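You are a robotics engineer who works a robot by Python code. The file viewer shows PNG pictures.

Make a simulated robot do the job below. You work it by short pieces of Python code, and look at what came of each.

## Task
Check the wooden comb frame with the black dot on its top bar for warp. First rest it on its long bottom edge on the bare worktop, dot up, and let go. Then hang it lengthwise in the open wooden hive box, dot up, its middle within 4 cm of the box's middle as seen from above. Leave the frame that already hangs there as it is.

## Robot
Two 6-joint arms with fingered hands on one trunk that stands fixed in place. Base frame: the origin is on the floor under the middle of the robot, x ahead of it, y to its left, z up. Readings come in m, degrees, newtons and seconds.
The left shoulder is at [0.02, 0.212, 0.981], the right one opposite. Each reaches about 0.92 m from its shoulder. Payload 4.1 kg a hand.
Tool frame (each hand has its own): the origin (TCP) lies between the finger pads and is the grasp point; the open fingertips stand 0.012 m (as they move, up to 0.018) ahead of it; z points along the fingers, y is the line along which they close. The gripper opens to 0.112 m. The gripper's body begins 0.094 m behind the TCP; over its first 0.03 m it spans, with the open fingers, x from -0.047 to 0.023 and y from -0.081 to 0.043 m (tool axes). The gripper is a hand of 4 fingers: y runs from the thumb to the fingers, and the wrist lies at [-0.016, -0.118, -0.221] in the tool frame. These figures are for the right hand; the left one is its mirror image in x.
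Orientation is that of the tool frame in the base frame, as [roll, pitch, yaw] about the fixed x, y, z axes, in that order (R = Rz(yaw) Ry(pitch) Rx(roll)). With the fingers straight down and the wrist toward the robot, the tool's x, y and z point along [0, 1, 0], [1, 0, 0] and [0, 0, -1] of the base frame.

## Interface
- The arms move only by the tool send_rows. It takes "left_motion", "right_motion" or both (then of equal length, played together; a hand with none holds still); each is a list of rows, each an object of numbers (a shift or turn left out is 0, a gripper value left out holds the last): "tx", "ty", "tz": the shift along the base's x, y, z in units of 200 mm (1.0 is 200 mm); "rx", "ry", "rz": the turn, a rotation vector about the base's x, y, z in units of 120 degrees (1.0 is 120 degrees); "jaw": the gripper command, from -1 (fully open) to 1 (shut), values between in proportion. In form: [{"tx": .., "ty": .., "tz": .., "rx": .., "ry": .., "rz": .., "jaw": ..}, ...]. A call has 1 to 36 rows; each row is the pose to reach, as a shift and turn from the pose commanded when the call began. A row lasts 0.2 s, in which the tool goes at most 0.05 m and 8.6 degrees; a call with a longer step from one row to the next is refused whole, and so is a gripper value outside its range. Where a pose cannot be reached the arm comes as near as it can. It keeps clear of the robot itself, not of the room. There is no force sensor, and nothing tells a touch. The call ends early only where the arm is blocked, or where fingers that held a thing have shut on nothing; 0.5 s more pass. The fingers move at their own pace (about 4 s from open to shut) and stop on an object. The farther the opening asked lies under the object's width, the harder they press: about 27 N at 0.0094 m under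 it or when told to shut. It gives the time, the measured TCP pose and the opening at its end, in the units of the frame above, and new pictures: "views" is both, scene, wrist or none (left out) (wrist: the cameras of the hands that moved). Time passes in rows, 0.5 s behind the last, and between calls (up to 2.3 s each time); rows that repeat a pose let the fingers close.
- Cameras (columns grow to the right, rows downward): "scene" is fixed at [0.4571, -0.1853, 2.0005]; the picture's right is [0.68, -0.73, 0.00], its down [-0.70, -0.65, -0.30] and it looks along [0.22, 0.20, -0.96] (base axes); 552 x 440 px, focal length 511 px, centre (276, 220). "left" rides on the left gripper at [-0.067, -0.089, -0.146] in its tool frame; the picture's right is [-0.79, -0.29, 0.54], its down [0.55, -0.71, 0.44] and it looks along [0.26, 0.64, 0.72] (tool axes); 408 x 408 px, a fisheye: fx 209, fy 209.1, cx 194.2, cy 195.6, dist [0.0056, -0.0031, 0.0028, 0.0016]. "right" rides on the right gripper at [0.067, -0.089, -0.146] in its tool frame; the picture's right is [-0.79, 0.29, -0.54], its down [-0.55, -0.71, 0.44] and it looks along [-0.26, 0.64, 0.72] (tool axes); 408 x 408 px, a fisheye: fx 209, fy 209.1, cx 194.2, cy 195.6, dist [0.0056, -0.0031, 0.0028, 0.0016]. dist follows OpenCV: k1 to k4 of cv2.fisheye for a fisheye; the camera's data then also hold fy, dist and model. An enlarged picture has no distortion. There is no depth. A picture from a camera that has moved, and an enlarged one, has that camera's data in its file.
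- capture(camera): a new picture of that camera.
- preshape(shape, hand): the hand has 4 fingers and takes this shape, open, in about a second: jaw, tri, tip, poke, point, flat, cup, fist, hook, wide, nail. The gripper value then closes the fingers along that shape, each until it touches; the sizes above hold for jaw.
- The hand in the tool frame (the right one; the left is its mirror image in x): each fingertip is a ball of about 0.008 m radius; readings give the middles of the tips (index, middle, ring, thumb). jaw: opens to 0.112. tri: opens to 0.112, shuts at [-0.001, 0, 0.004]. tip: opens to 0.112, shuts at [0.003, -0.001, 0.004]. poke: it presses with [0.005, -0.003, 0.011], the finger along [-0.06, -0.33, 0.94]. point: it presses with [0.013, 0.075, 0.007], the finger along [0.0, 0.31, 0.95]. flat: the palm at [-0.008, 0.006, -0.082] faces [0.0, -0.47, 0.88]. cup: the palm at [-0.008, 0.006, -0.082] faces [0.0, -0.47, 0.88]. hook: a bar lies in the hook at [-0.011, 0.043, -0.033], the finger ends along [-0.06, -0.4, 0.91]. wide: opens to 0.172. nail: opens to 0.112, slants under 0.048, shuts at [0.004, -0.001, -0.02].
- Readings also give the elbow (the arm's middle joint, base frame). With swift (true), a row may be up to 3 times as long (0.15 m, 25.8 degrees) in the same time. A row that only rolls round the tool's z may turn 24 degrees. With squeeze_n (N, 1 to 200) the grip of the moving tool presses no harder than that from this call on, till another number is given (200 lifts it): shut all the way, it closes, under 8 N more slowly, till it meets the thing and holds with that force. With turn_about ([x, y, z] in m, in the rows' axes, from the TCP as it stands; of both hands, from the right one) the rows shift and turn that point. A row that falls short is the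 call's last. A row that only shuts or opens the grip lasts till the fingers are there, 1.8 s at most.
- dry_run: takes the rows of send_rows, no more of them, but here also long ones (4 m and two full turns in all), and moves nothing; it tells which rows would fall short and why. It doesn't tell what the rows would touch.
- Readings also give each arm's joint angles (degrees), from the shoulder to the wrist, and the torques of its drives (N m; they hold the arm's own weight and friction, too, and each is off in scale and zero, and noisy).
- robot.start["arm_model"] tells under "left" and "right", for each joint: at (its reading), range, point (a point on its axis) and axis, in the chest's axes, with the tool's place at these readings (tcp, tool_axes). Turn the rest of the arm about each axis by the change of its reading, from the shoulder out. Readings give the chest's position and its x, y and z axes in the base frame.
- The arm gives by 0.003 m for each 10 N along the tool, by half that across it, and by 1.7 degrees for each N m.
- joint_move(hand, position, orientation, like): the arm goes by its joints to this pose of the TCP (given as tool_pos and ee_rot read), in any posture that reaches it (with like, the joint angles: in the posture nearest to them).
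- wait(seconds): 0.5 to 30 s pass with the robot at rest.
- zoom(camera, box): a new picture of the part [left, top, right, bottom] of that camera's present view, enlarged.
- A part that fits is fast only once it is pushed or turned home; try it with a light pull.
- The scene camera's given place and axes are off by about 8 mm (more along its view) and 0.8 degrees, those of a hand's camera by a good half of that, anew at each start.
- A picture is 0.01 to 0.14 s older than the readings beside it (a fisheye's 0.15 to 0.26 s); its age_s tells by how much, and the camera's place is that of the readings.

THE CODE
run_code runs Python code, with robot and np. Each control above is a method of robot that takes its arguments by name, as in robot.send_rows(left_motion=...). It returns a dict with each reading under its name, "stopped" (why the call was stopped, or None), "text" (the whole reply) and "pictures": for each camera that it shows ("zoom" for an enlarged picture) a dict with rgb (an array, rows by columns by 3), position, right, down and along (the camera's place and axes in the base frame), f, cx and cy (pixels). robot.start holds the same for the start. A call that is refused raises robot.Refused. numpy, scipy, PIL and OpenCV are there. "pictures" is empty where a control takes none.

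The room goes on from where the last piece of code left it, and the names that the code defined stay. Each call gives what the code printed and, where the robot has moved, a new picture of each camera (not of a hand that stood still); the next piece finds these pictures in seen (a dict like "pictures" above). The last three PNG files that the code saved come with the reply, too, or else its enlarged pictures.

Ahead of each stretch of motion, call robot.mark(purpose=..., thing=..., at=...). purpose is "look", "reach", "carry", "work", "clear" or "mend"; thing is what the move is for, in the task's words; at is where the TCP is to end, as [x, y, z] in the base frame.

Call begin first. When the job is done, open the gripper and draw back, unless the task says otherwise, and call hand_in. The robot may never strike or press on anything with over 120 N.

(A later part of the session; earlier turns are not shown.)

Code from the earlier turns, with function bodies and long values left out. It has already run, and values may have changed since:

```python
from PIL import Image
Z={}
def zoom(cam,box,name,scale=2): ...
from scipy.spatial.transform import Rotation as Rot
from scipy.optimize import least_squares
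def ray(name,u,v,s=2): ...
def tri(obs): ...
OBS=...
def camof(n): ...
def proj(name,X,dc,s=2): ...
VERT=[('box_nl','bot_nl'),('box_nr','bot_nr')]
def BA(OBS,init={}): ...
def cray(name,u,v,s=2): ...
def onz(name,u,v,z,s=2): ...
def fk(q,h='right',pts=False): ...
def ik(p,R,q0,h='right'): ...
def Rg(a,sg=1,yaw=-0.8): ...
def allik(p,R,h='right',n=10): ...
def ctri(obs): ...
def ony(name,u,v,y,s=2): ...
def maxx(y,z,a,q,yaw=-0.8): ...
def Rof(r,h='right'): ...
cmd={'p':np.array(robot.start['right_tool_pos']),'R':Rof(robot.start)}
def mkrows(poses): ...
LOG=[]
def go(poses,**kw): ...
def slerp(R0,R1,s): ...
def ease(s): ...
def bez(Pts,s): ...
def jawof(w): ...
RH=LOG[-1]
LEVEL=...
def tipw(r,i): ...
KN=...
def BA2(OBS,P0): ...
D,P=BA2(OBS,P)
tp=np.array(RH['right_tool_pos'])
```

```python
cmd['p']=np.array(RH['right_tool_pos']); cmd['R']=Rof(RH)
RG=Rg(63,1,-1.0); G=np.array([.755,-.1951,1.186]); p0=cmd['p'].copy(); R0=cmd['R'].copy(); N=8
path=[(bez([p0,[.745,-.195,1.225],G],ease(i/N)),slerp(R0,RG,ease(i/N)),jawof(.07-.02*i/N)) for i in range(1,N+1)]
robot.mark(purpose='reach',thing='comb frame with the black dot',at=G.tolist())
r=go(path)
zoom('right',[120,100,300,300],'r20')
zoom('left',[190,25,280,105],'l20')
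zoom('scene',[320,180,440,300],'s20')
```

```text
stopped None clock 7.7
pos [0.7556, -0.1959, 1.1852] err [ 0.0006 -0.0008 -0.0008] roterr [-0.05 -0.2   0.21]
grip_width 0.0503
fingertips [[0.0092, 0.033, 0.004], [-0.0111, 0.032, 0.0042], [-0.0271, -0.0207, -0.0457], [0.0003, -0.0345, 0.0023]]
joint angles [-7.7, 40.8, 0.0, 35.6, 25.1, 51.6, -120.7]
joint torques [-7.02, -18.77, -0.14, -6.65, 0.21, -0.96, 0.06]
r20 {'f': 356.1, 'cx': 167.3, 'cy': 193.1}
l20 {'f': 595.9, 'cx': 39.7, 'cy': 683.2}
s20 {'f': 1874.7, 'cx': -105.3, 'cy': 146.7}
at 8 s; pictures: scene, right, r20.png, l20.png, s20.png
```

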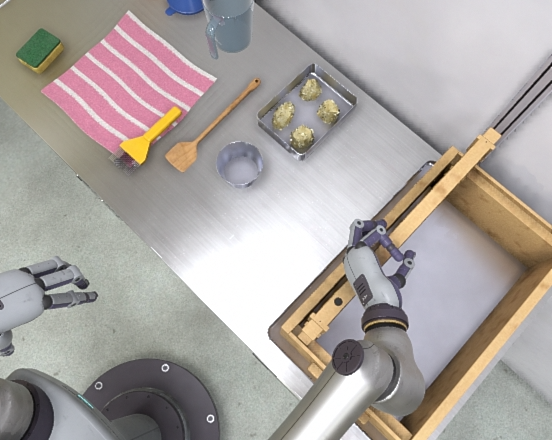

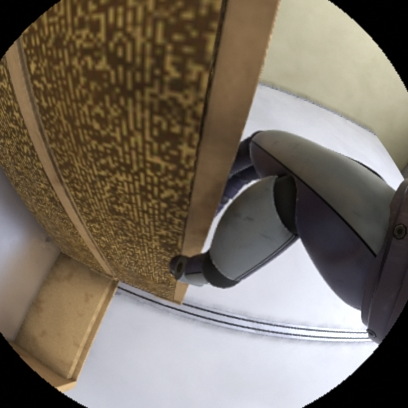

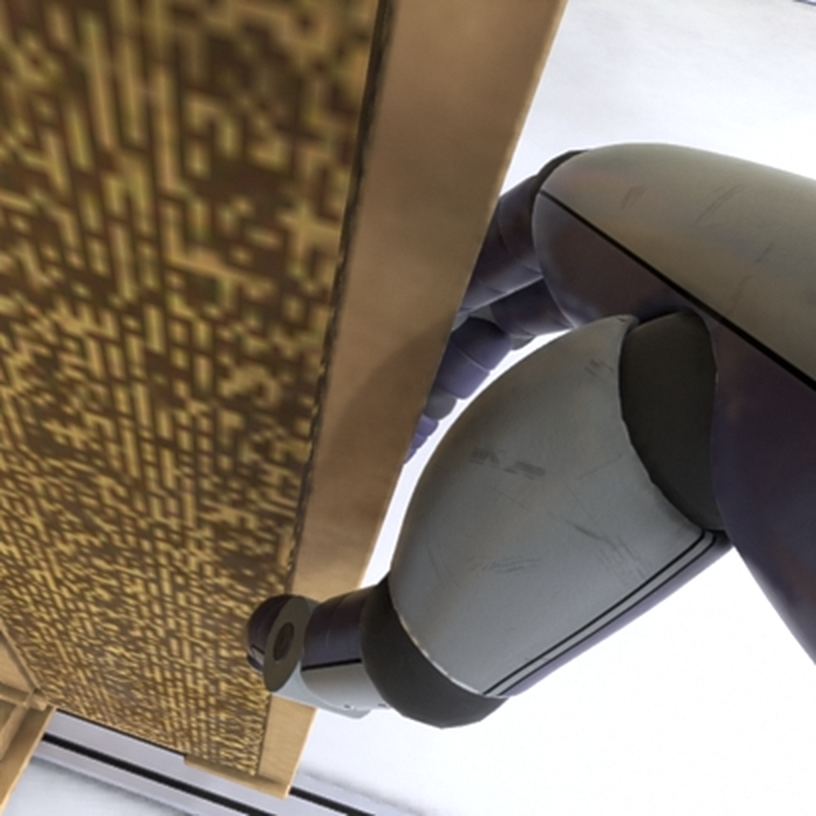

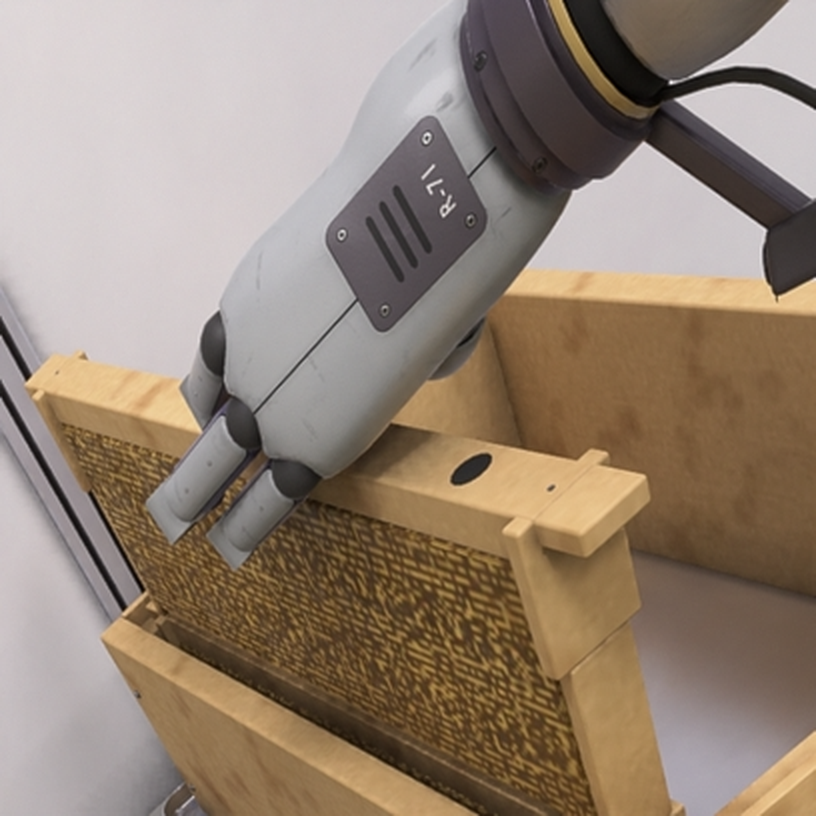

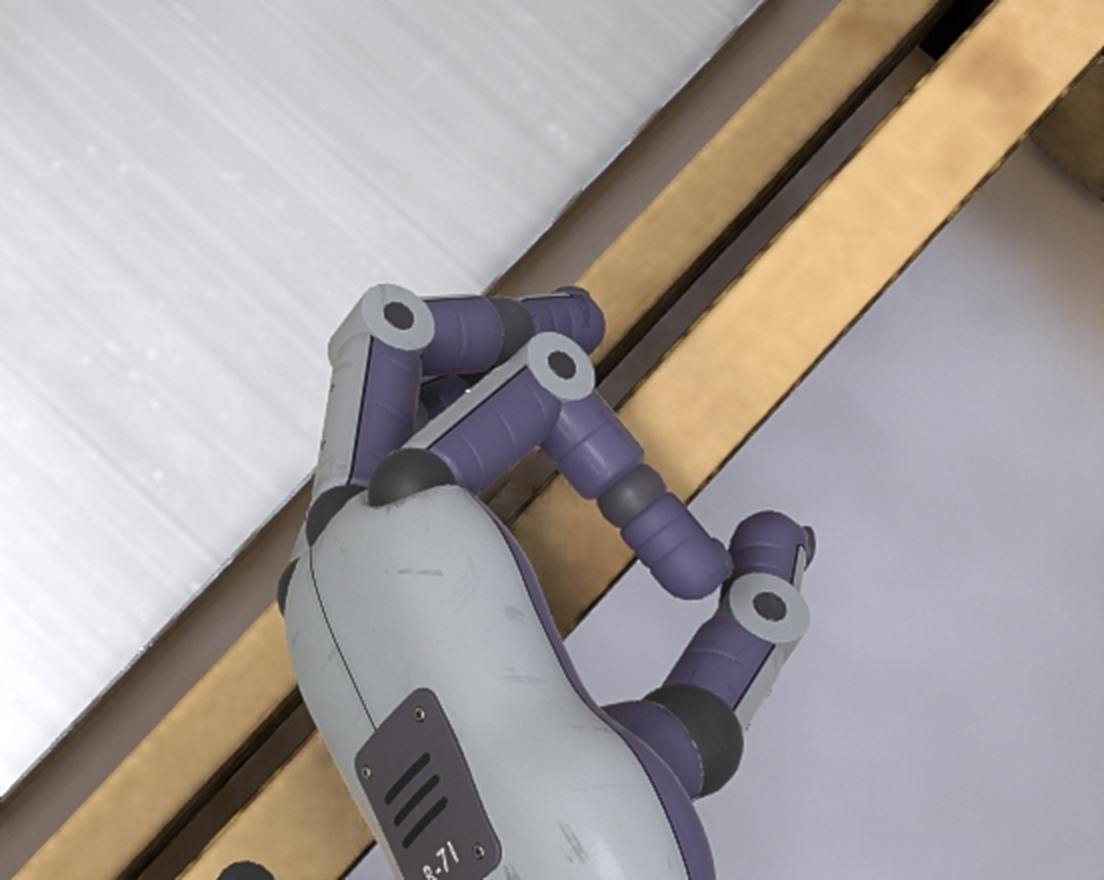

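```python
import cv2
from PIL import ImageDraw
def rawpix(cam,X,pic=None):
    p=pic or robot.start['pictures'][cam]; dc=D[cam[0]]; R=np.stack([p['right'],p['down'],p['along']],1)
    c=(R@Rot.from_rotvec(dc[3:]).as_matrix()).T@(X-p['position']-R@dc[:3])
    if cam=='scene': return np.array([c[0]/c[2]*p['f']+p['cx'],c[1]/c[2]*p['f']+p['cy']])
    rr=np.hypot(c[0],c[1]); th=np.arctan2(rr,c[2]); k=p['dist']; td=th*(1+k[0]*th**2+k[1]*th**4+k[2]*th**6+k[3]*th**8)
    return np.array([p['cx']+p['f']*td*c[0]/rr,p['cy']+p['fy']*td*c[1]/rr])
def zat(cam,X,half,name,pic=None):
    u,v=rawpix(cam,np.array(X),pic); W,H=(552,440) if cam=='scene' else (408,408)
    u=np.clip(u,half,W-half); v=np.clip(v,half,H-half)
    Z[name]=robot.zoom(camera=cam,box=[int(u-half),int(v-half),int(u+half),int(v+half)])['pictures']['zoom']; return Z[name]
def blob(name,X,rad=45,sig=2.0):
    p=Z[name]; uv=proj(name,np.array(X),D[name[0]],1)[0]; im=p['rgb'].astype(np.float32)
    g=im[...,0]; bh=cv2.morphologyEx(cv2.GaussianBlur(g,(0,0),.7),cv2.MORPH_BLACKHAT,cv2.getStructuringElement(cv2.MORPH_ELLIPSE,(15,15)))
    b=cv2.GaussianBlur(g,(0,0),sig); xx=cv2.Sobel(b,-1,2,0);yy=cv2.Sobel(b,-1,0,2);xy=cv2.Sobel(b,-1,1,1)
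    lam=(xx+yy)/2-np.sqrt(((xx-yy)/2)**2+xy**2)
    wood=cv2.blur(((im[...,0]-im[...,2])>35).astype(np.float32),(15,15))>0.6
    Y,Xg=np.mgrid[:g.shape[0],:g.shape[1]]; lam[(np.hypot(Xg-uv[0],Y-uv[1])>rad)|~wood]=0
    y,x=np.unravel_index(lam.argmax(),lam.shape); m=(np.hypot(Xg-x,Y-y)<6)*np.clip(bh-bh[y,x]*.3,0,None)
    return np.array([(m*Xg).sum()/m.sum()+.5,(m*Y).sum()/m.sum()+.5]),uv
def nails(Xn,Xf,tag,rad=45):
    out=[];M=Image.new('RGB',(960,880))
    for i,X in enumerate((Xn,Xf)):
        obs=[]
        for j,(cam,half) in enumerate((('scene',40),('left',20))):
            n=f'{cam[0]}{tag}{i}'; p=zat(cam,X,half,n); uv,pr=blob(n,X,rad,2.2 if cam=='scene' or i==0 else 1.2); obs.append((n,2*uv[0],2*uv[1]))
            im=Image.fromarray(p['rgb']); d=ImageDraw.Draw(im); d.ellipse([uv[0]-9,uv[1]-9,uv[0]+9,uv[1]+9],outline=(255,0,0)); M.paste(im,(552*j,440*i))
        x,e=ctri(obs); print('nail',i,x,e,[(o[0],round(o[1]/2,1),round(o[2]/2,1)) for o in obs]); out.append(x)
    M.save('nails.png'); d=out[1]-out[0]
    print('mid',(out[0]+out[1])/2,'len',round(np.linalg.norm(d),4),'yaw',round(np.degrees(np.arctan2(d[1],d[0])),2),'far end up',round(np.degrees(np.arcsin(d[2]/np.linalg.norm(d))),2))
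    return out
NA=nails(P['nail_n'],P['nail_f'],'30')
r=go([(G,RG,1.0)])
NB=nails(P['nail_n'],P['nail_f'],'31')
zoom('right',[120,100,300,300],'r21')
```

```text
nail 0 [ 0.5741 -0.192   1.2017] [0.0, 0.0] [('s300', np.float64(277.0), np.float64(222.2)), ('l300', np.float64(187.7), np.float64(235.3))]
nail 1 [ 0.9958 -0.1991  1.2021] [0.0, 0.0] [('s301', np.float64(277.7), np.float64(219.7)), ('l301', np.float64(212.5), np.float64(232.6))]
mid [ 0.785  -0.1955  1.2019] len 0.4217 yaw -0.97 far end up 0.05
stopped None clock 9.8
pos [0.7555, -0.1962, 1.1856] err [ 0.0005 -0.0011 -0.0004] roterr [-0.05 -0.2   0.21]
grip_width 0.0209
fingertips [[0.0077, 0.0181, 0.0035], [-0.0115, 0.0171, 0.0029], [-0.0271, -0.0238, -0.0541], [-0.001, -0.0193, 0.0033]]
joint angles [-7.7, 40.8, 0.0, 35.4, 25.0, 51.7, -120.6]
joint torques [-7.71, -18.62, -0.11, -6.28, 0.16, -0.85, 0.18]
nail 0 [ 0.5742 -0.1922  1.2017] [0.0001, 0.0001] [('s310', np.float64(277.9), np.float64(223.0)), ('l310', np.float64(188.2), np.float64(234.4))]
nail 1 [ 0.9958 -0.1993  1.2022] [0.0001, 0.0001] [('s311', np.float64(278.6), np.float64(220.2)), ('l311', np.float64(212.6), np.float64(232.0))]
mid [ 0.785  -0.1958  1.202 ] len 0.4217 yaw -0.96 far end up 0.06
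r21 {'f': 356.1, 'cx': 167.3, 'cy': 193.1}
at 10 s; pictures: scene, right, nails.png, r21.png
```

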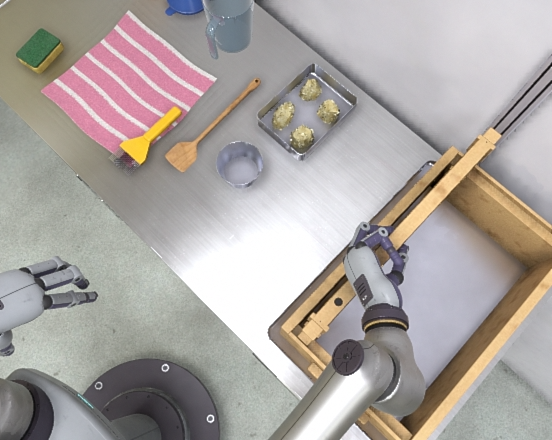

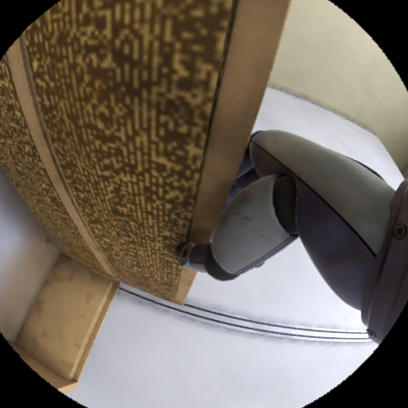

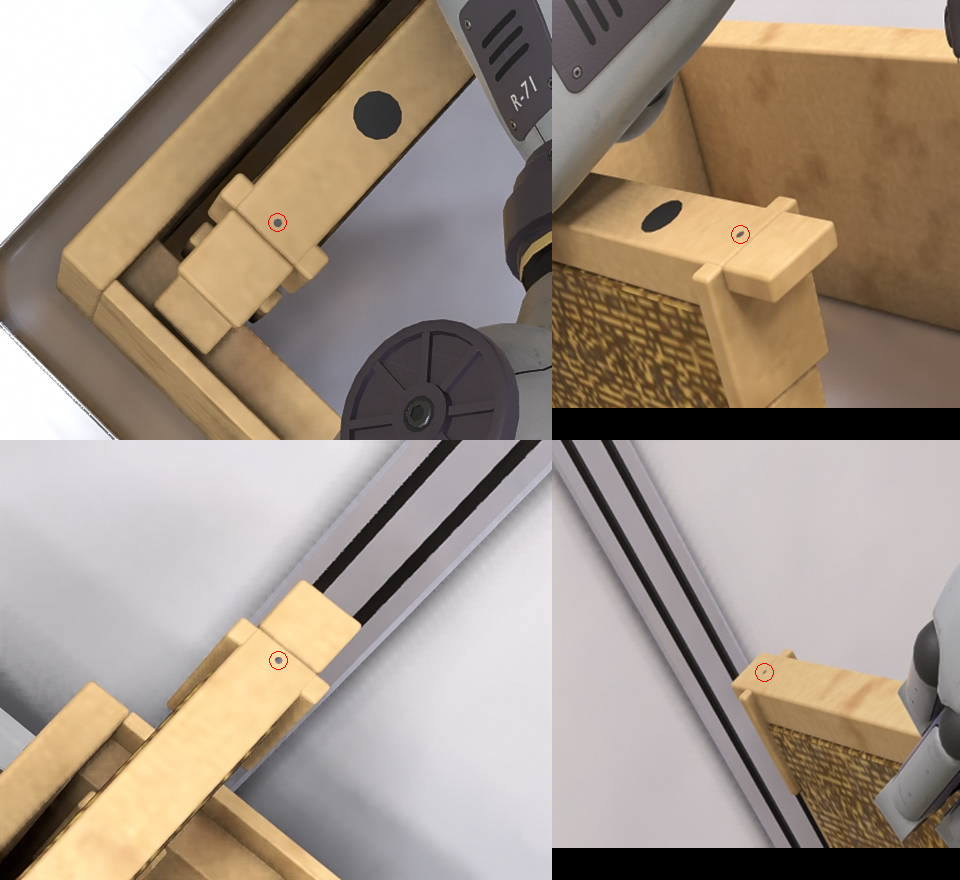

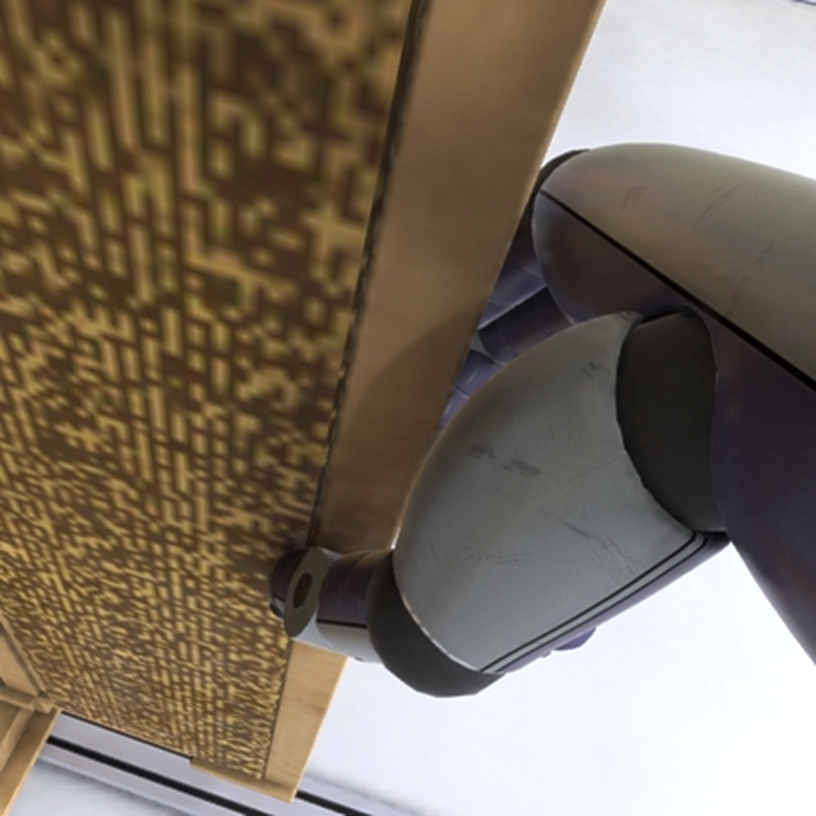

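```python
zoom('left',[190,25,280,105],'l21')
zoom('scene',[320,180,440,300],'s21')
for n in('r10','r20','r21','l10','l20','l21','s10','s20'): print(n,Z[n]['age_s'],Z[n]['position'])
```

```text
l21 {'f': 595.9, 'cx': 39.7, 'cy': 683.2}
s21 {'f': 1874.7, 'cx': -105.3, 'cy': 146.7}
r10 0.226 [ 0.5524 -0.2753  1.2517]
r20 0.24 [ 0.5932 -0.2835  1.1915]
r21 0.244 [ 0.593  -0.2833  1.1917]
l10 0.252 [0.2136 0.0322 1.4343]
l20 0.232 [0.2135 0.0321 1.4343]
l21 0.236 [0.2135 0.0321 1.4343]
s10 0.077 [ 0.4571 -0.1853  2.0005]
s20 0.057 [ 0.4571 -0.1853  2.0005]
at 10 s; pictures: l21.png, s21.png
```

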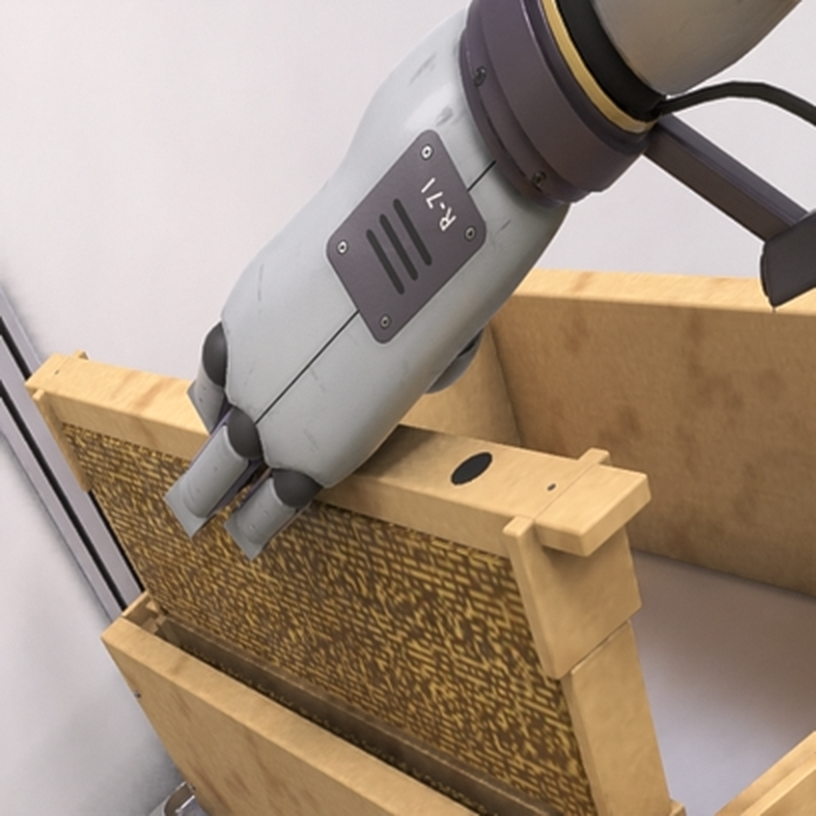

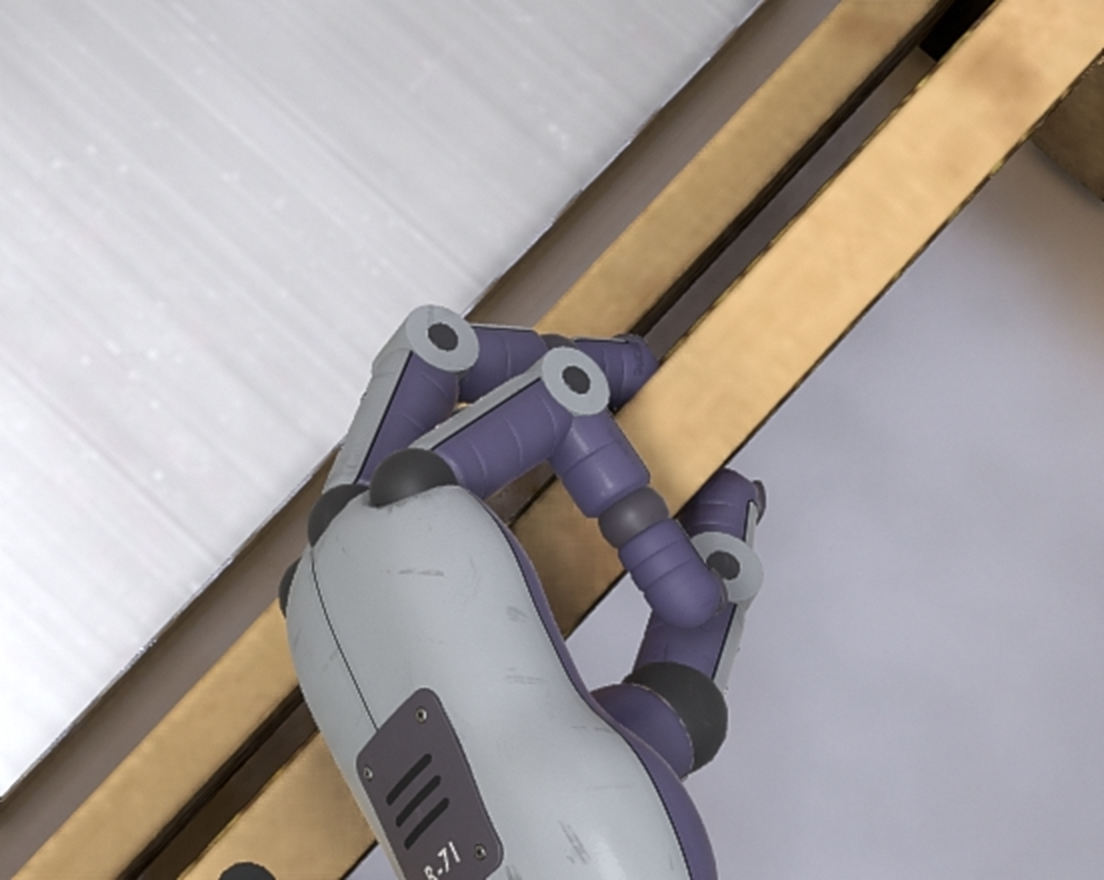

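```python
RGR=LOG[-1]
zoom('right',[50,340,100,395],'r22')
zoom('right',[45,235,130,315],'r23')
zoom('right',[140,260,210,320],'r24')
for n,k in(('r22','box_fr'),('r22','ledge_fr')): print(n,k,proj(n,P[k],D['r'])[0])
print('screws',ctri([('l21',342.5,247),('s21',421.5,715)]),ctri([('l21',384.5,322),('s21',367.5,774)]),ctri([('l21',427,152),('s21',481,853)]))
for k in('sc1','sc2','sc3'): print(np.array(RGR['right_tool_pos'])+Rof(RGR)@Rof(RH).T@(P[k]-RH['right_tool_pos']))
```

```text
r22 {'f': 262.1, 'cx': 561.9, 'cy': -154.3}
r23 {'f': 597.0, 'cx': 599.5, 'cy': -94.8}
r24 {'f': 1049.3, 'cx': 317.3, 'cy': -327.4}
r22 box_fr [616.6946 525.2365]
r22 ledge_fr [596.4636 469.9425]
screws (array([ 0.6537, -0.1947,  1.2666]), [0.0001, 0.0001]) (array([ 0.6426, -0.1945,  1.2453]), [0.0001, 0.0001]) (array([ 0.6391, -0.2205,  1.2737]), [0.0, 0.0])
[ 0.6537 -0.1957  1.2658]
[ 0.6428 -0.1955  1.2445]
[ 0.6392 -0.2216  1.2729]
at 10 s; pictures: r22.png, r23.png, r24.png
```

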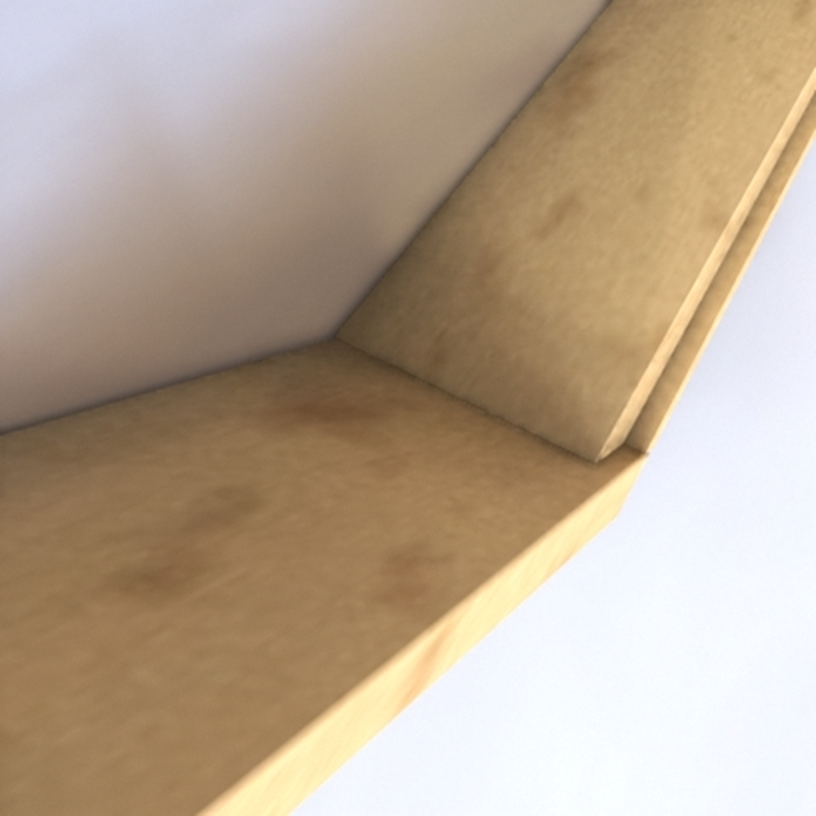

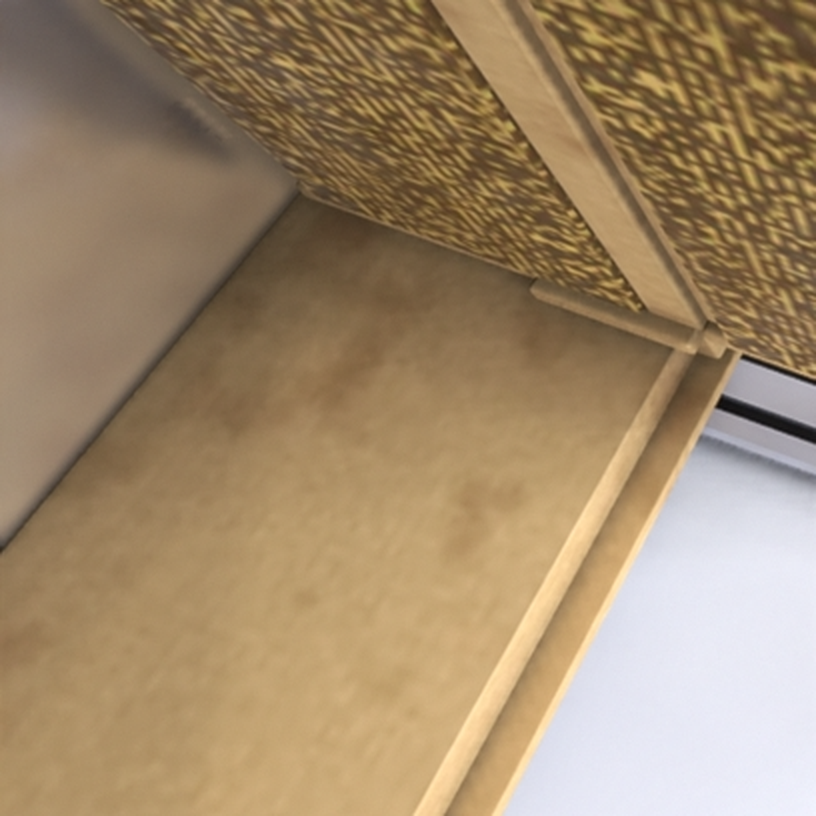

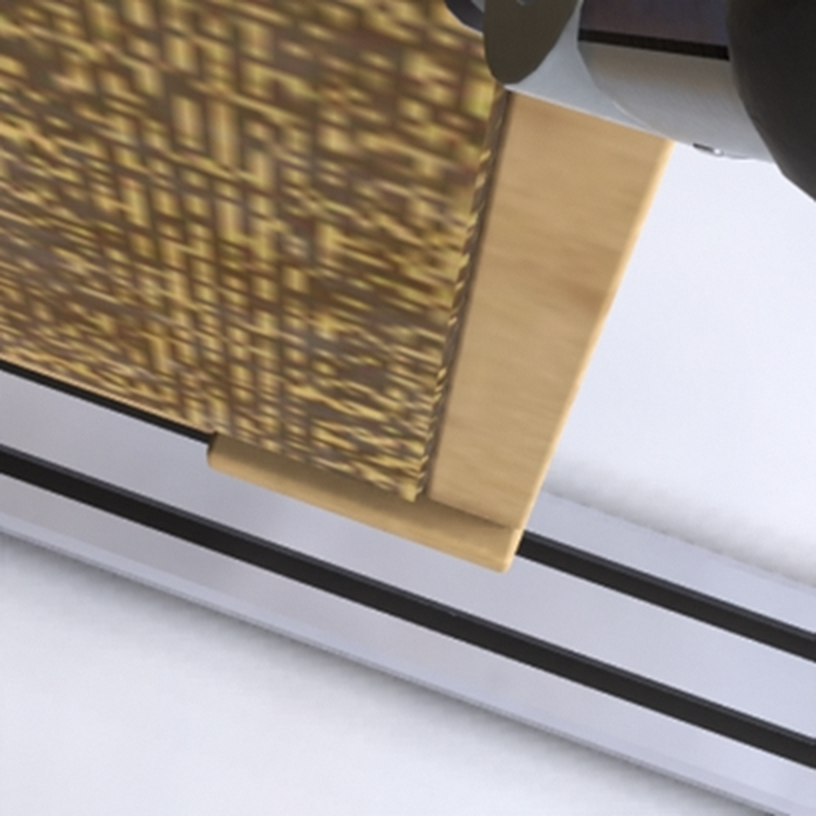

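```python
L1=np.array([.745,-.19,1.214]); N=6
robot.mark(purpose='carry',thing='comb frame with the black dot',at=[.755,.005,1.038])
r=go([(bez([G,G+[0,0,.02],L1],ease(i/N)),RG) for i in range(1,N+1)])
```

```text
stopped None clock 11.3
pos [0.745, -0.1907, 1.2129] err [ 0.     -0.0007 -0.0011] roterr [-0.13  0.1  -0.17]
grip_width 0.0194
fingertips [[0.0077, 0.0181, 0.0035], [-0.0112, 0.0147, 0.003], [-0.0265, -0.0229, -0.0621], [0.0012, -0.0178, 0.0027]]
joint angles [-9.7, 39.8, 0.0, 33.0, 21.5, 53.9, -116.1]
joint torques [-8.04, -19.86, -0.13, -7.9, 0.25, -1.57, -0.05]
at 11 s; pictures: scene, right
```

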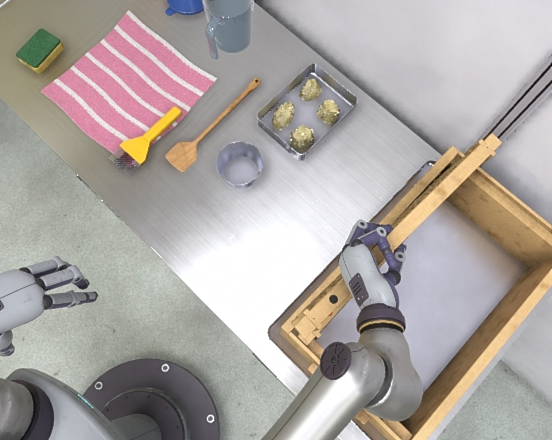

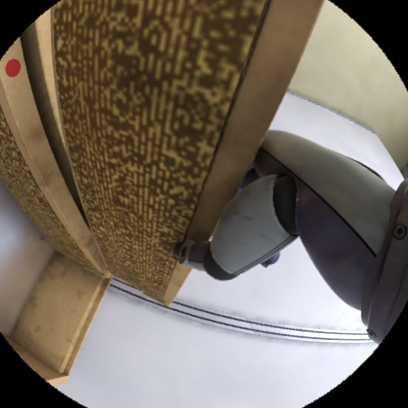

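```python
NC=nails(NB[0]+L1-G,NB[1]+L1-G,'32')
zoom('right',[120,100,300,300],'r25')
zoom('left',[180,25,300,135],'l25')
```

```text
nail 0 [ 0.5655 -0.1824  1.2418] [0.0001, 0.0001] [('s320', np.float64(270.4), np.float64(201.3)), ('l320', np.float64(166.9), np.float64(199.5))]
nail 1 [ 0.9901 -0.1969  1.2076] [0.0034, 0.0034] [('s321', np.float64(257.8), np.float64(242.9)), ('l321', np.float64(242.8), np.float64(263.2))]
mid [ 0.7778 -0.1896  1.2247] len 0.4262 yaw -1.95 far end up -4.6
r25 {'f': 356.1, 'cx': 167.3, 'cy': 193.1}
l25 {'f': 452.6, 'cx': 55.3, 'cy': 543.0}
at 11 s; pictures: nails.png, r25.png, l25.png
```

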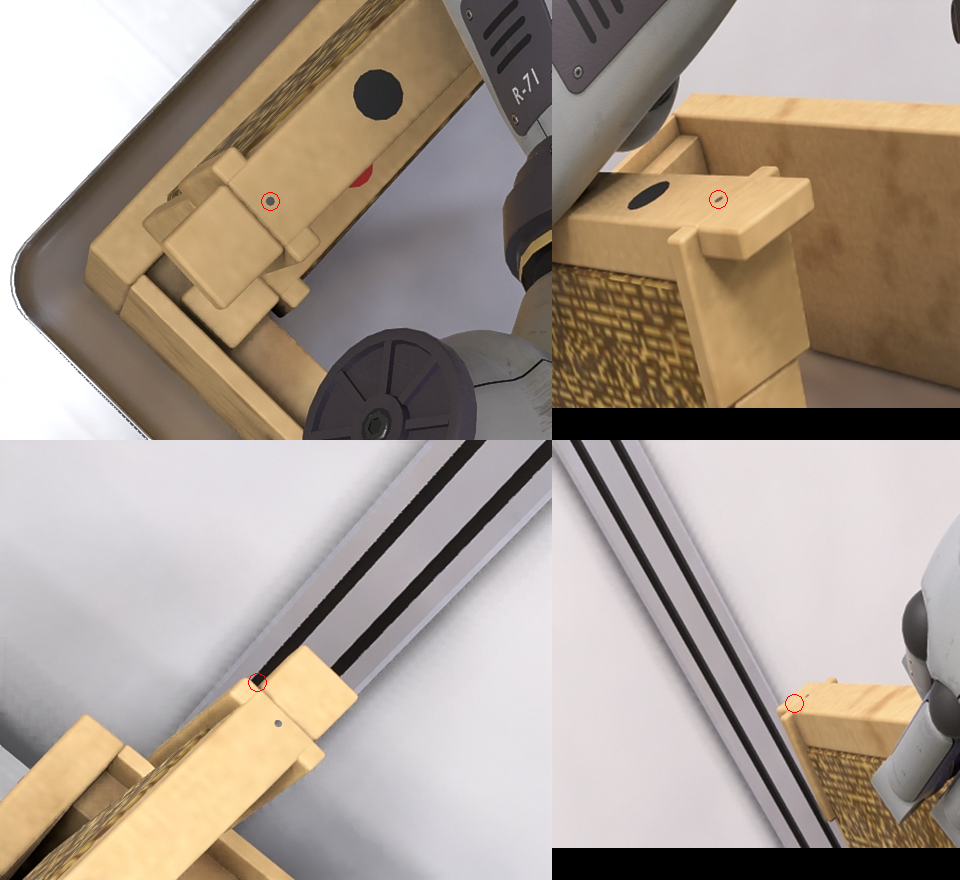

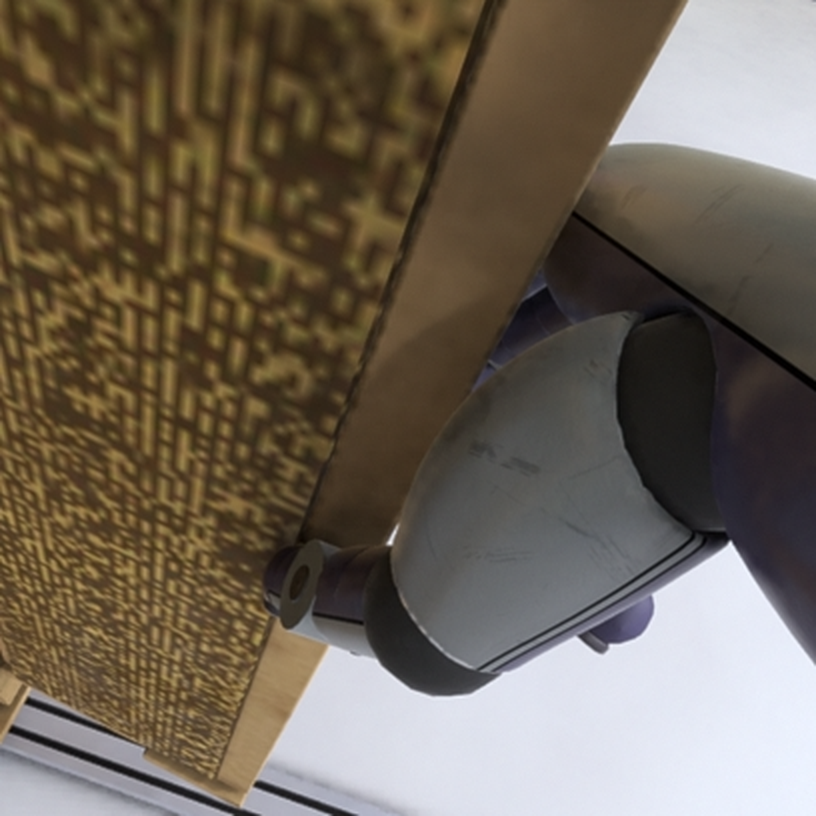

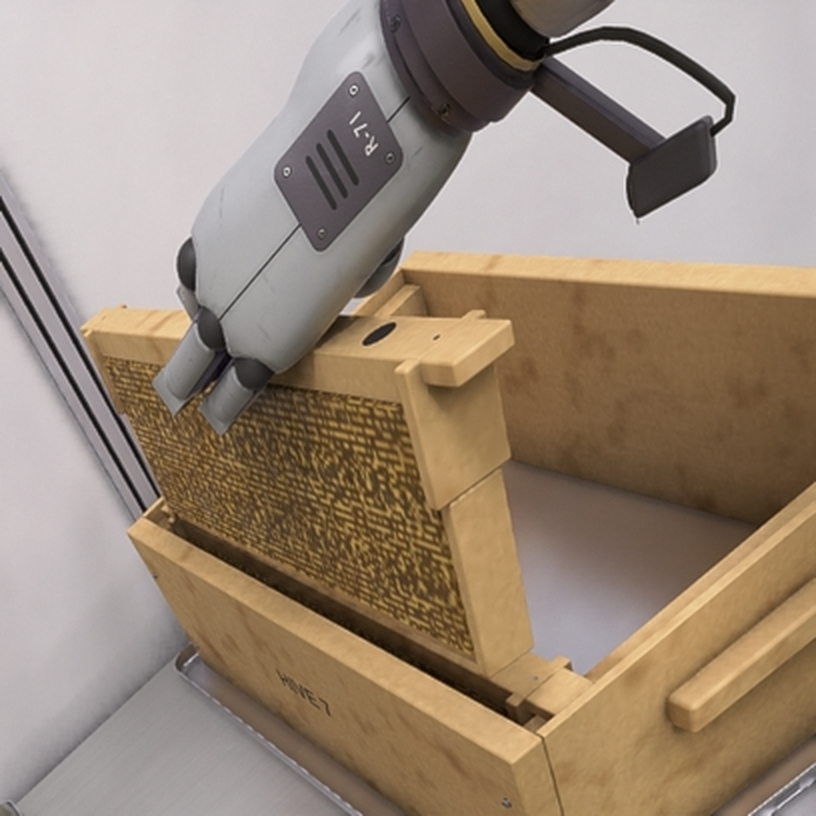

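```python
HL=.2109; FH=.138; FB=.2157; FW=.012
MP=dict(nn=(-HL,0,0),nf=(HL,0,0),fnl=(-FB,FW,-FH),fnr=(-FB,-FW,-FH),ffl=(FB,FW,-FH),ffr=(FB,-FW,-FH),dot=(-HL+.0417,0,0))
def fitframe(obs,c0,show=True):
    def res(x):
        R=Rot.from_rotvec(x[3:]).as_matrix(); r=[]
        for k,n,u,v in obs: r+=list((proj(n,x[:3]+R@MP[k],D[n[0]])[0]-[u,v])*(1 if k in('nn','nf','dot') else .3))
        return r
    x=least_squares(res,np.r_[c0,0,0,0],x_scale=.001).x; R=Rot.from_rotvec(x[3:]).as_matrix()
    if show:
        print('centre',x[:3],'rpy',Rot.from_matrix(R).as_euler('xyz',degrees=True).round(2),'res',np.round(res(x),1))
        print({k:(x[:3]+R@MP[k]).round(4).tolist() for k in('fnl','fnr','ffl','ffr')})
    return x[:3],R
F0=fitframe([('nn','s300',554,444.4),('nn','l300',375.4,470.6),('nf','s301',555.4,439.4),('nf','l301',425,465.2),('fnl','l7',351,454),('fnr','l7',457,368)],[.785,-.195,1.2])
F1=fitframe([('nn','s320',540.8,402.6),('nn','l320',333.8,399),('nf','s321',557,567),('nf','l321',511,512),('fnl','l25',485,677),('fnr','l25',535,646)],[.785,-.195,1.2])
zoom('left',[185,55,225,100],'l26')
zoom('right',[75,235,145,305],'r26')
zoom('scene',[330,190,430,290],'s26')
```

```text
centre [ 0.785  -0.1955  1.2018] rpy [ 0.16 -0.05 -0.97] res [-0.1 -0.   0.2 -0.   0.2  0.1 -0.2  0.2  0.2 -0.  -0.5 -0.3]
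{'fnl': [0.5697, -0.1795, 1.0637], 'fnr': [0.5692, -0.2035, 1.0636], 'ffl': [1.001, -0.1868, 1.0641], 'ffr': [1.0006, -0.2108, 1.064]}
centre [ 0.7755 -0.1945  1.224 ] rpy [ 5.83  4.79 -3.28] res [ 1.3 -1.3  0.3  0.3 -1.8  1.7 -1.4 -2.   1.1  0.5 -0.4  0.5]
{'fnl': [0.5511, -0.1556, 1.1065], 'fnr': [0.5495, -0.1795, 1.104], 'ffl': [0.9803, -0.1803, 1.0705], 'ffr': [0.9787, -0.2041, 1.068]}
l26 {'f': 1318.9, 'cx': 122.1, 'cy': 1056.4}
r26 {'f': 861.0, 'cx': 616.8, 'cy': -162.8}
s26 {'f': 2249.7, 'cx': -181.6, 'cy': 132.0}
at 11 s; pictures: l26.png, r26.png, s26.png
```

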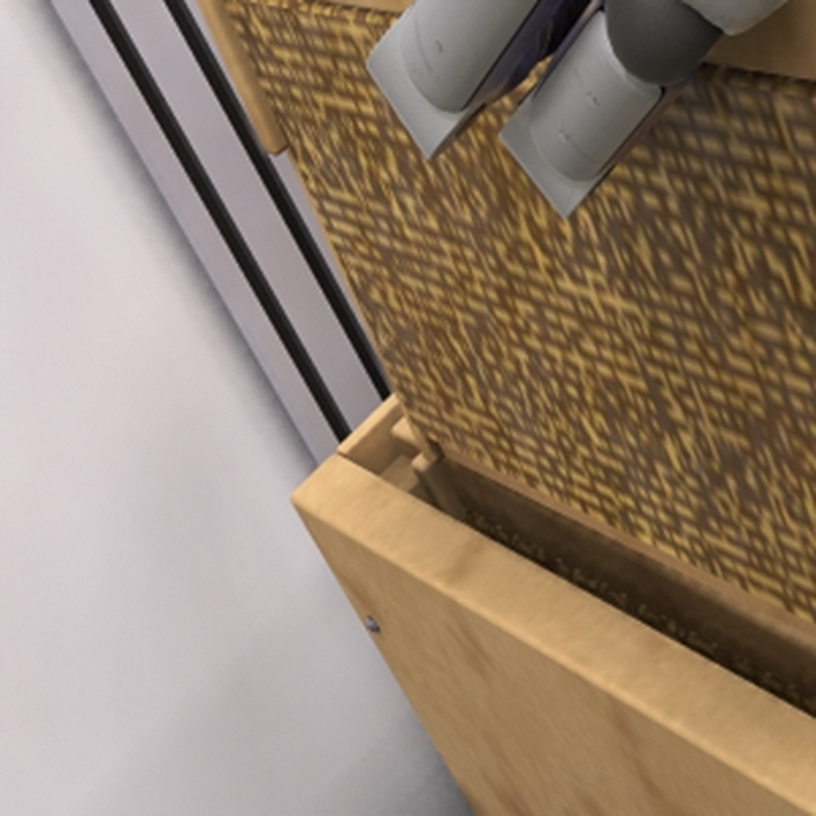

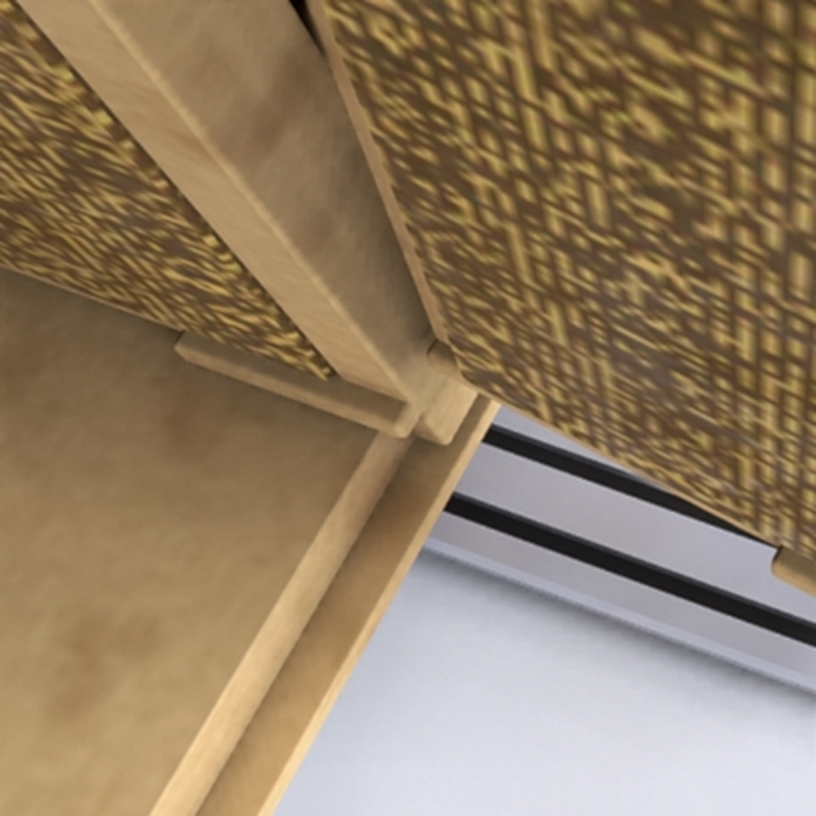

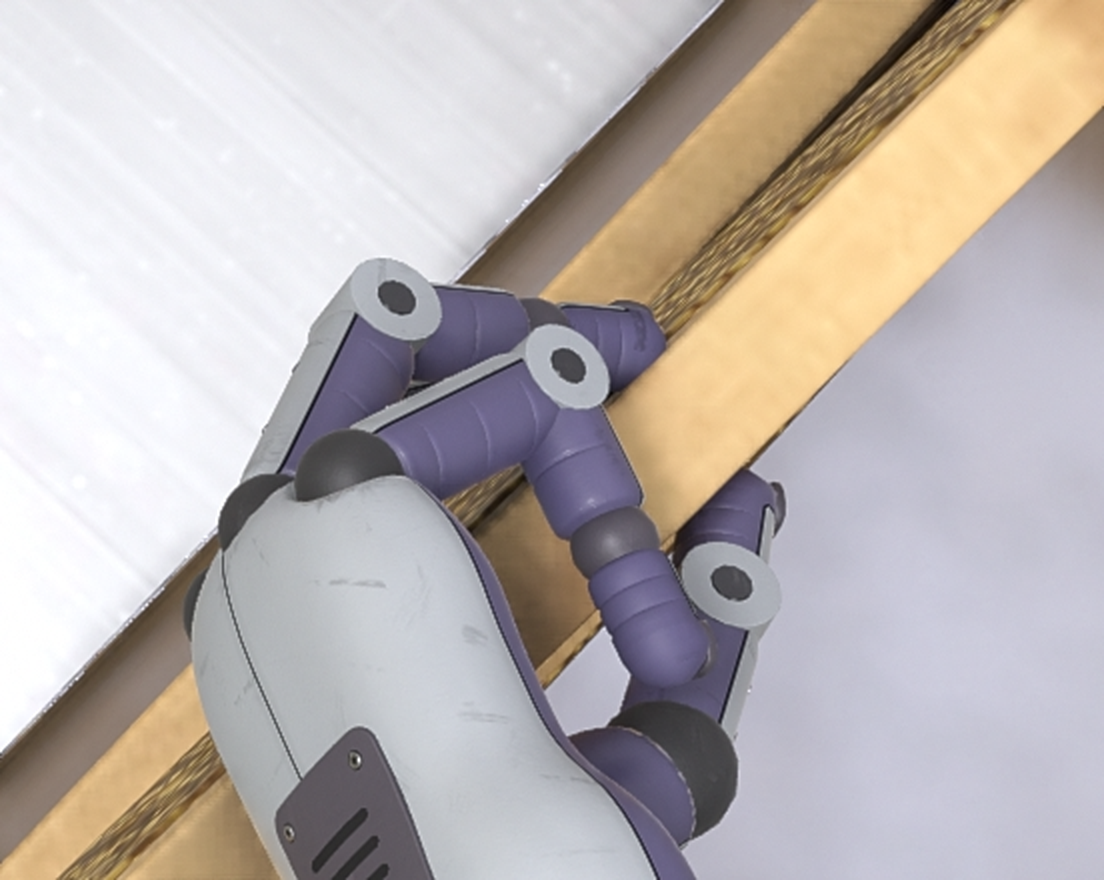

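```python
def ingrip(F): return cmd['R'].T@(F[0]-cmd['p']),cmd['R'].T@F[1]
def handfor(c,R,g): 
    Rh=R@g[1].T; return np.array(c)-Rh@g[0],Rh
g1=ingrip(F1); RZ=lambda a:Rot.from_euler('z',a,degrees=True).as_matrix()
TZ=.915; cT=np.array([.785,.005,TZ+FH+.015]); N=20; path=[]; q=np.array(LOG[-1]['right_joint angles'])
for i in range(1,N+1):
    s=ease(i/N); c=bez([F1[0],[.768,-.165,1.245],[.772,.02,1.29],[.785,.005,1.19],cT],s); R=slerp(F1[1],RZ(-1),ease(min(1,i/6)))
    p,Rh=handfor(c,R,g1); path.append((p,Rh)); q,e=ik(p,Rh,q)
    print(p.round(3),q.round(0),round(e,1),'ffr',(c+R@MP['ffr']).round(3),'cam',(p+Rh@[.067,-.089,-.146]).round(3))
print(robot.dry_run(right_motion=mkrows(path))['text'])
for nm,uv in dict(edge2=(170,266),back2=(440,152),bowl=(255,181),pan1=(301,160),pan2=(356,106),tray1=(269,333),tray2=(427,162)).items(): print(nm,onz('s0',*uv,TZ,1))
```

```text
[ 0.745 -0.189  1.214] [ -10.   40.    0.   32.   22.   54. -117.] 0.0 ffr [ 0.979 -0.204  1.07 ] cam [ 0.583 -0.276  1.221]
[ 0.744 -0.187  1.216] [ -10.   40.    0.   33.   21.   54. -118.] 0.0 ffr [ 0.981 -0.202  1.075] cam [ 0.583 -0.274  1.221]
[ 0.744 -0.181  1.218] [ -11.   39.    0.   35.   21.   52. -119.] 0.0 ffr [ 0.983 -0.197  1.082] cam [ 0.583 -0.27   1.223]
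[ 0.743 -0.171  1.221] [ -12.   39.    0.   36.   19.   51. -120.] 0.0 ffr [ 0.986 -0.188  1.091] cam [ 0.584 -0.262  1.225]
[ 0.743 -0.156  1.226] [ -14.   39.    0.   37.   18.   50. -120.] 0.0 ffr [ 0.987 -0.174  1.099] cam [ 0.584 -0.248  1.229]
[ 0.742 -0.137  1.23 ] [ -16.   39.    0.   37.   16.   49. -118.] 0.0 ffr [ 0.988 -0.154  1.105] cam [ 0.584 -0.229  1.233]
[ 0.742 -0.113  1.233] [ -19.   40.    0.   37.   13.   47. -115.] 0.0 ffr [ 0.988 -0.131  1.108] cam [ 0.584 -0.206  1.236]
[ 0.743 -0.089  1.234] [ -21.   41.    0.   37.   11.   46. -112.] 0.0 ffr [ 0.988 -0.106  1.108] cam [ 0.585 -0.181  1.237]
[ 0.744 -0.064  1.231] [ -23.   42.    0.   38.    9.   43. -110.] 0.0 ffr [ 0.989 -0.082  1.105] cam [ 0.586 -0.157  1.234]
[ 0.746 -0.042  1.223] [ -25.   43.    0.   40.    7.   41. -108.] 0.0 ffr [ 0.991 -0.06   1.098] cam [ 0.587 -0.135  1.226]
[ 0.747 -0.024  1.211] [ -26.   44.    0.   42.    6.   37. -107.] 0.0 ffr [ 0.992 -0.042  1.085] cam [ 0.589 -0.117  1.214]
[ 0.749 -0.011  1.194] [ -27.   44.    0.   46.    6.   33. -106.] 0.0 ffr [ 0.994 -0.028  1.068] cam [ 0.591 -0.103  1.197]
[ 0.751 -0.001  1.173] [ -27.   44.    0.   50.    6.   29. -107.] 0.0 ffr [ 0.996 -0.019  1.048] cam [ 0.592 -0.094  1.176]
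[0.752 0.004 1.15 ] [ -26.   44.    0.   54.    8.   25. -109.] 0.0 ffr [ 0.998 -0.014  1.025] cam [ 0.594 -0.089  1.153]
[0.754 0.006 1.127] [ -26.   45.    0.   57.   11.   21. -112.] 0.0 ffr [ 0.999 -0.012  1.001] cam [ 0.595 -0.086  1.13 ]
[0.755 0.007 1.104] [ -25.   45.    0.   60.   14.   18. -116.] 0.0 ffr [ 1.    -0.011  0.979] cam [ 0.596 -0.086  1.107]
[0.755 0.007 1.084] [ -24.   46.    0.   62.   19.   16. -121.] 0.0 ffr [ 1.    -0.011  0.959] cam [ 0.597 -0.086  1.087]
[0.755 0.007 1.069] [ -23.   46.    0.   63.   23.   15. -125.] 0.0 ffr [ 1.    -0.011  0.944] cam [ 0.597 -0.086  1.072]
[0.755 0.007 1.059] [ -23.   46.    0.   64.   25.   14. -128.] 0.0 ffr [ 1.    -0.011  0.934] cam [ 0.597 -0.086  1.062]
[0.755 0.007 1.055] [ -23.   47.    0.   64.   26.   14. -129.] 0.0 ffr [ 1.    -0.011  0.93 ] cam [ 0.597 -0.086  1.058]
every row is in reach
right fingertips at the last pose, as now bent (base frame): [[0.756, 0.024, 1.044], [0.762, 0.023, 1.062], [0.709, -0.013, 1.106], [0.758, -0.011, 1.054]]
edge2 [0.4807 0.1208 0.915 ]
back2 [ 1.0925 -0.1396  0.915 ]
bowl [0.7472 0.1227 0.915 ]
pan1 [0.8568 0.0814 0.915 ]
pan2 [1.0496 0.0795 0.915 ]
tray1 [ 0.5232 -0.1313  0.915 ]
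tray2 [ 1.052  -0.1331  0.915 ]
at 11 s; pictures: scene
```

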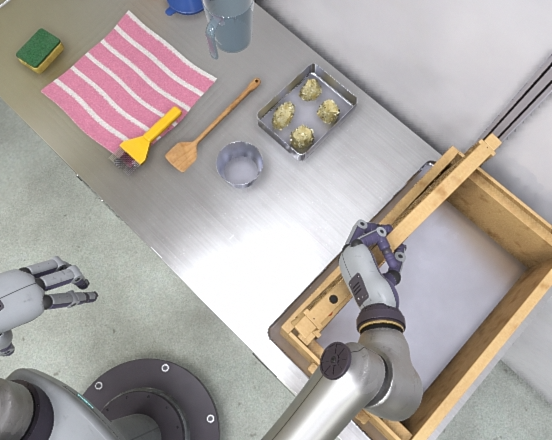

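```python
robot.mark(purpose='carry',thing='comb frame with the black dot',at=[.755,.007,1.04])
r=go(path)
```

```text
stopped None clock 15.8
pos [0.755, 0.0058, 1.0541] err [-0.0003 -0.0012 -0.0011] roterr [ 0.03  0.11 -0.3 ]
grip_width 0.0194
fingertips [[0.0077, 0.0181, 0.0035], [-0.0112, 0.0147, 0.003], [-0.0281, -0.024, -0.0624], [0.0004, -0.0182, 0.0024]]
joint angles [-22.7, 46.5, 0.0, 64.3, 26.6, 13.7, -129.4]
joint torques [-8.08, -21.94, -0.16, -9.32, -0.69, -1.4, -0.07]
at 16 s; pictures: scene, right
```

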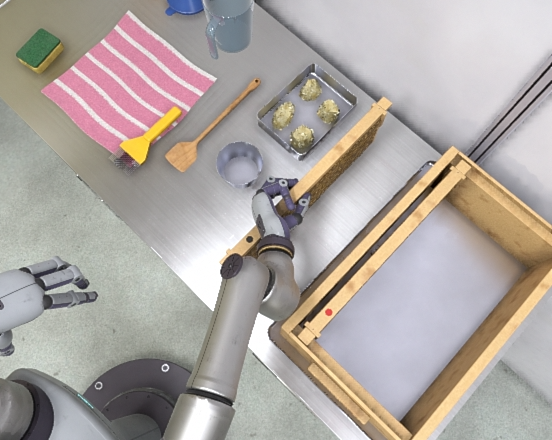

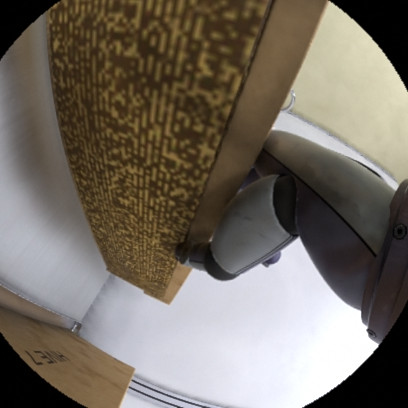

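```python
ND=nails(cT+RZ(-1)@MP['nn'],cT+RZ(-1)@MP['nf'],'33',30)
zoom('left',[150,70,280,200],'l27')
zoom('right',[120,100,300,300],'r27')
```

```text
nail 0 [0.574  0.0106 1.0739] [0.0055, 0.0055] [('s330', np.float64(267.4), np.float64(202.5)), ('l330', np.float64(203.8), np.float64(200.0))]
nail 1 [0.9948 0.0033 1.0689] [0.0003, 0.0003] [('s331', np.float64(272.2), np.float64(223.3)), ('l331', np.float64(210.9), np.float64(222.2))]
mid [0.7844 0.0069 1.0714] len 0.4209 yaw -0.99 far end up -0.68
l27 {'f': 540.5, 'cx': 134.9, 'cy': 395.8}
r27 {'f': 356.1, 'cx': 167.3, 'cy': 193.1}
at 16 s; pictures: nails.png, l27.png, r27.png
```

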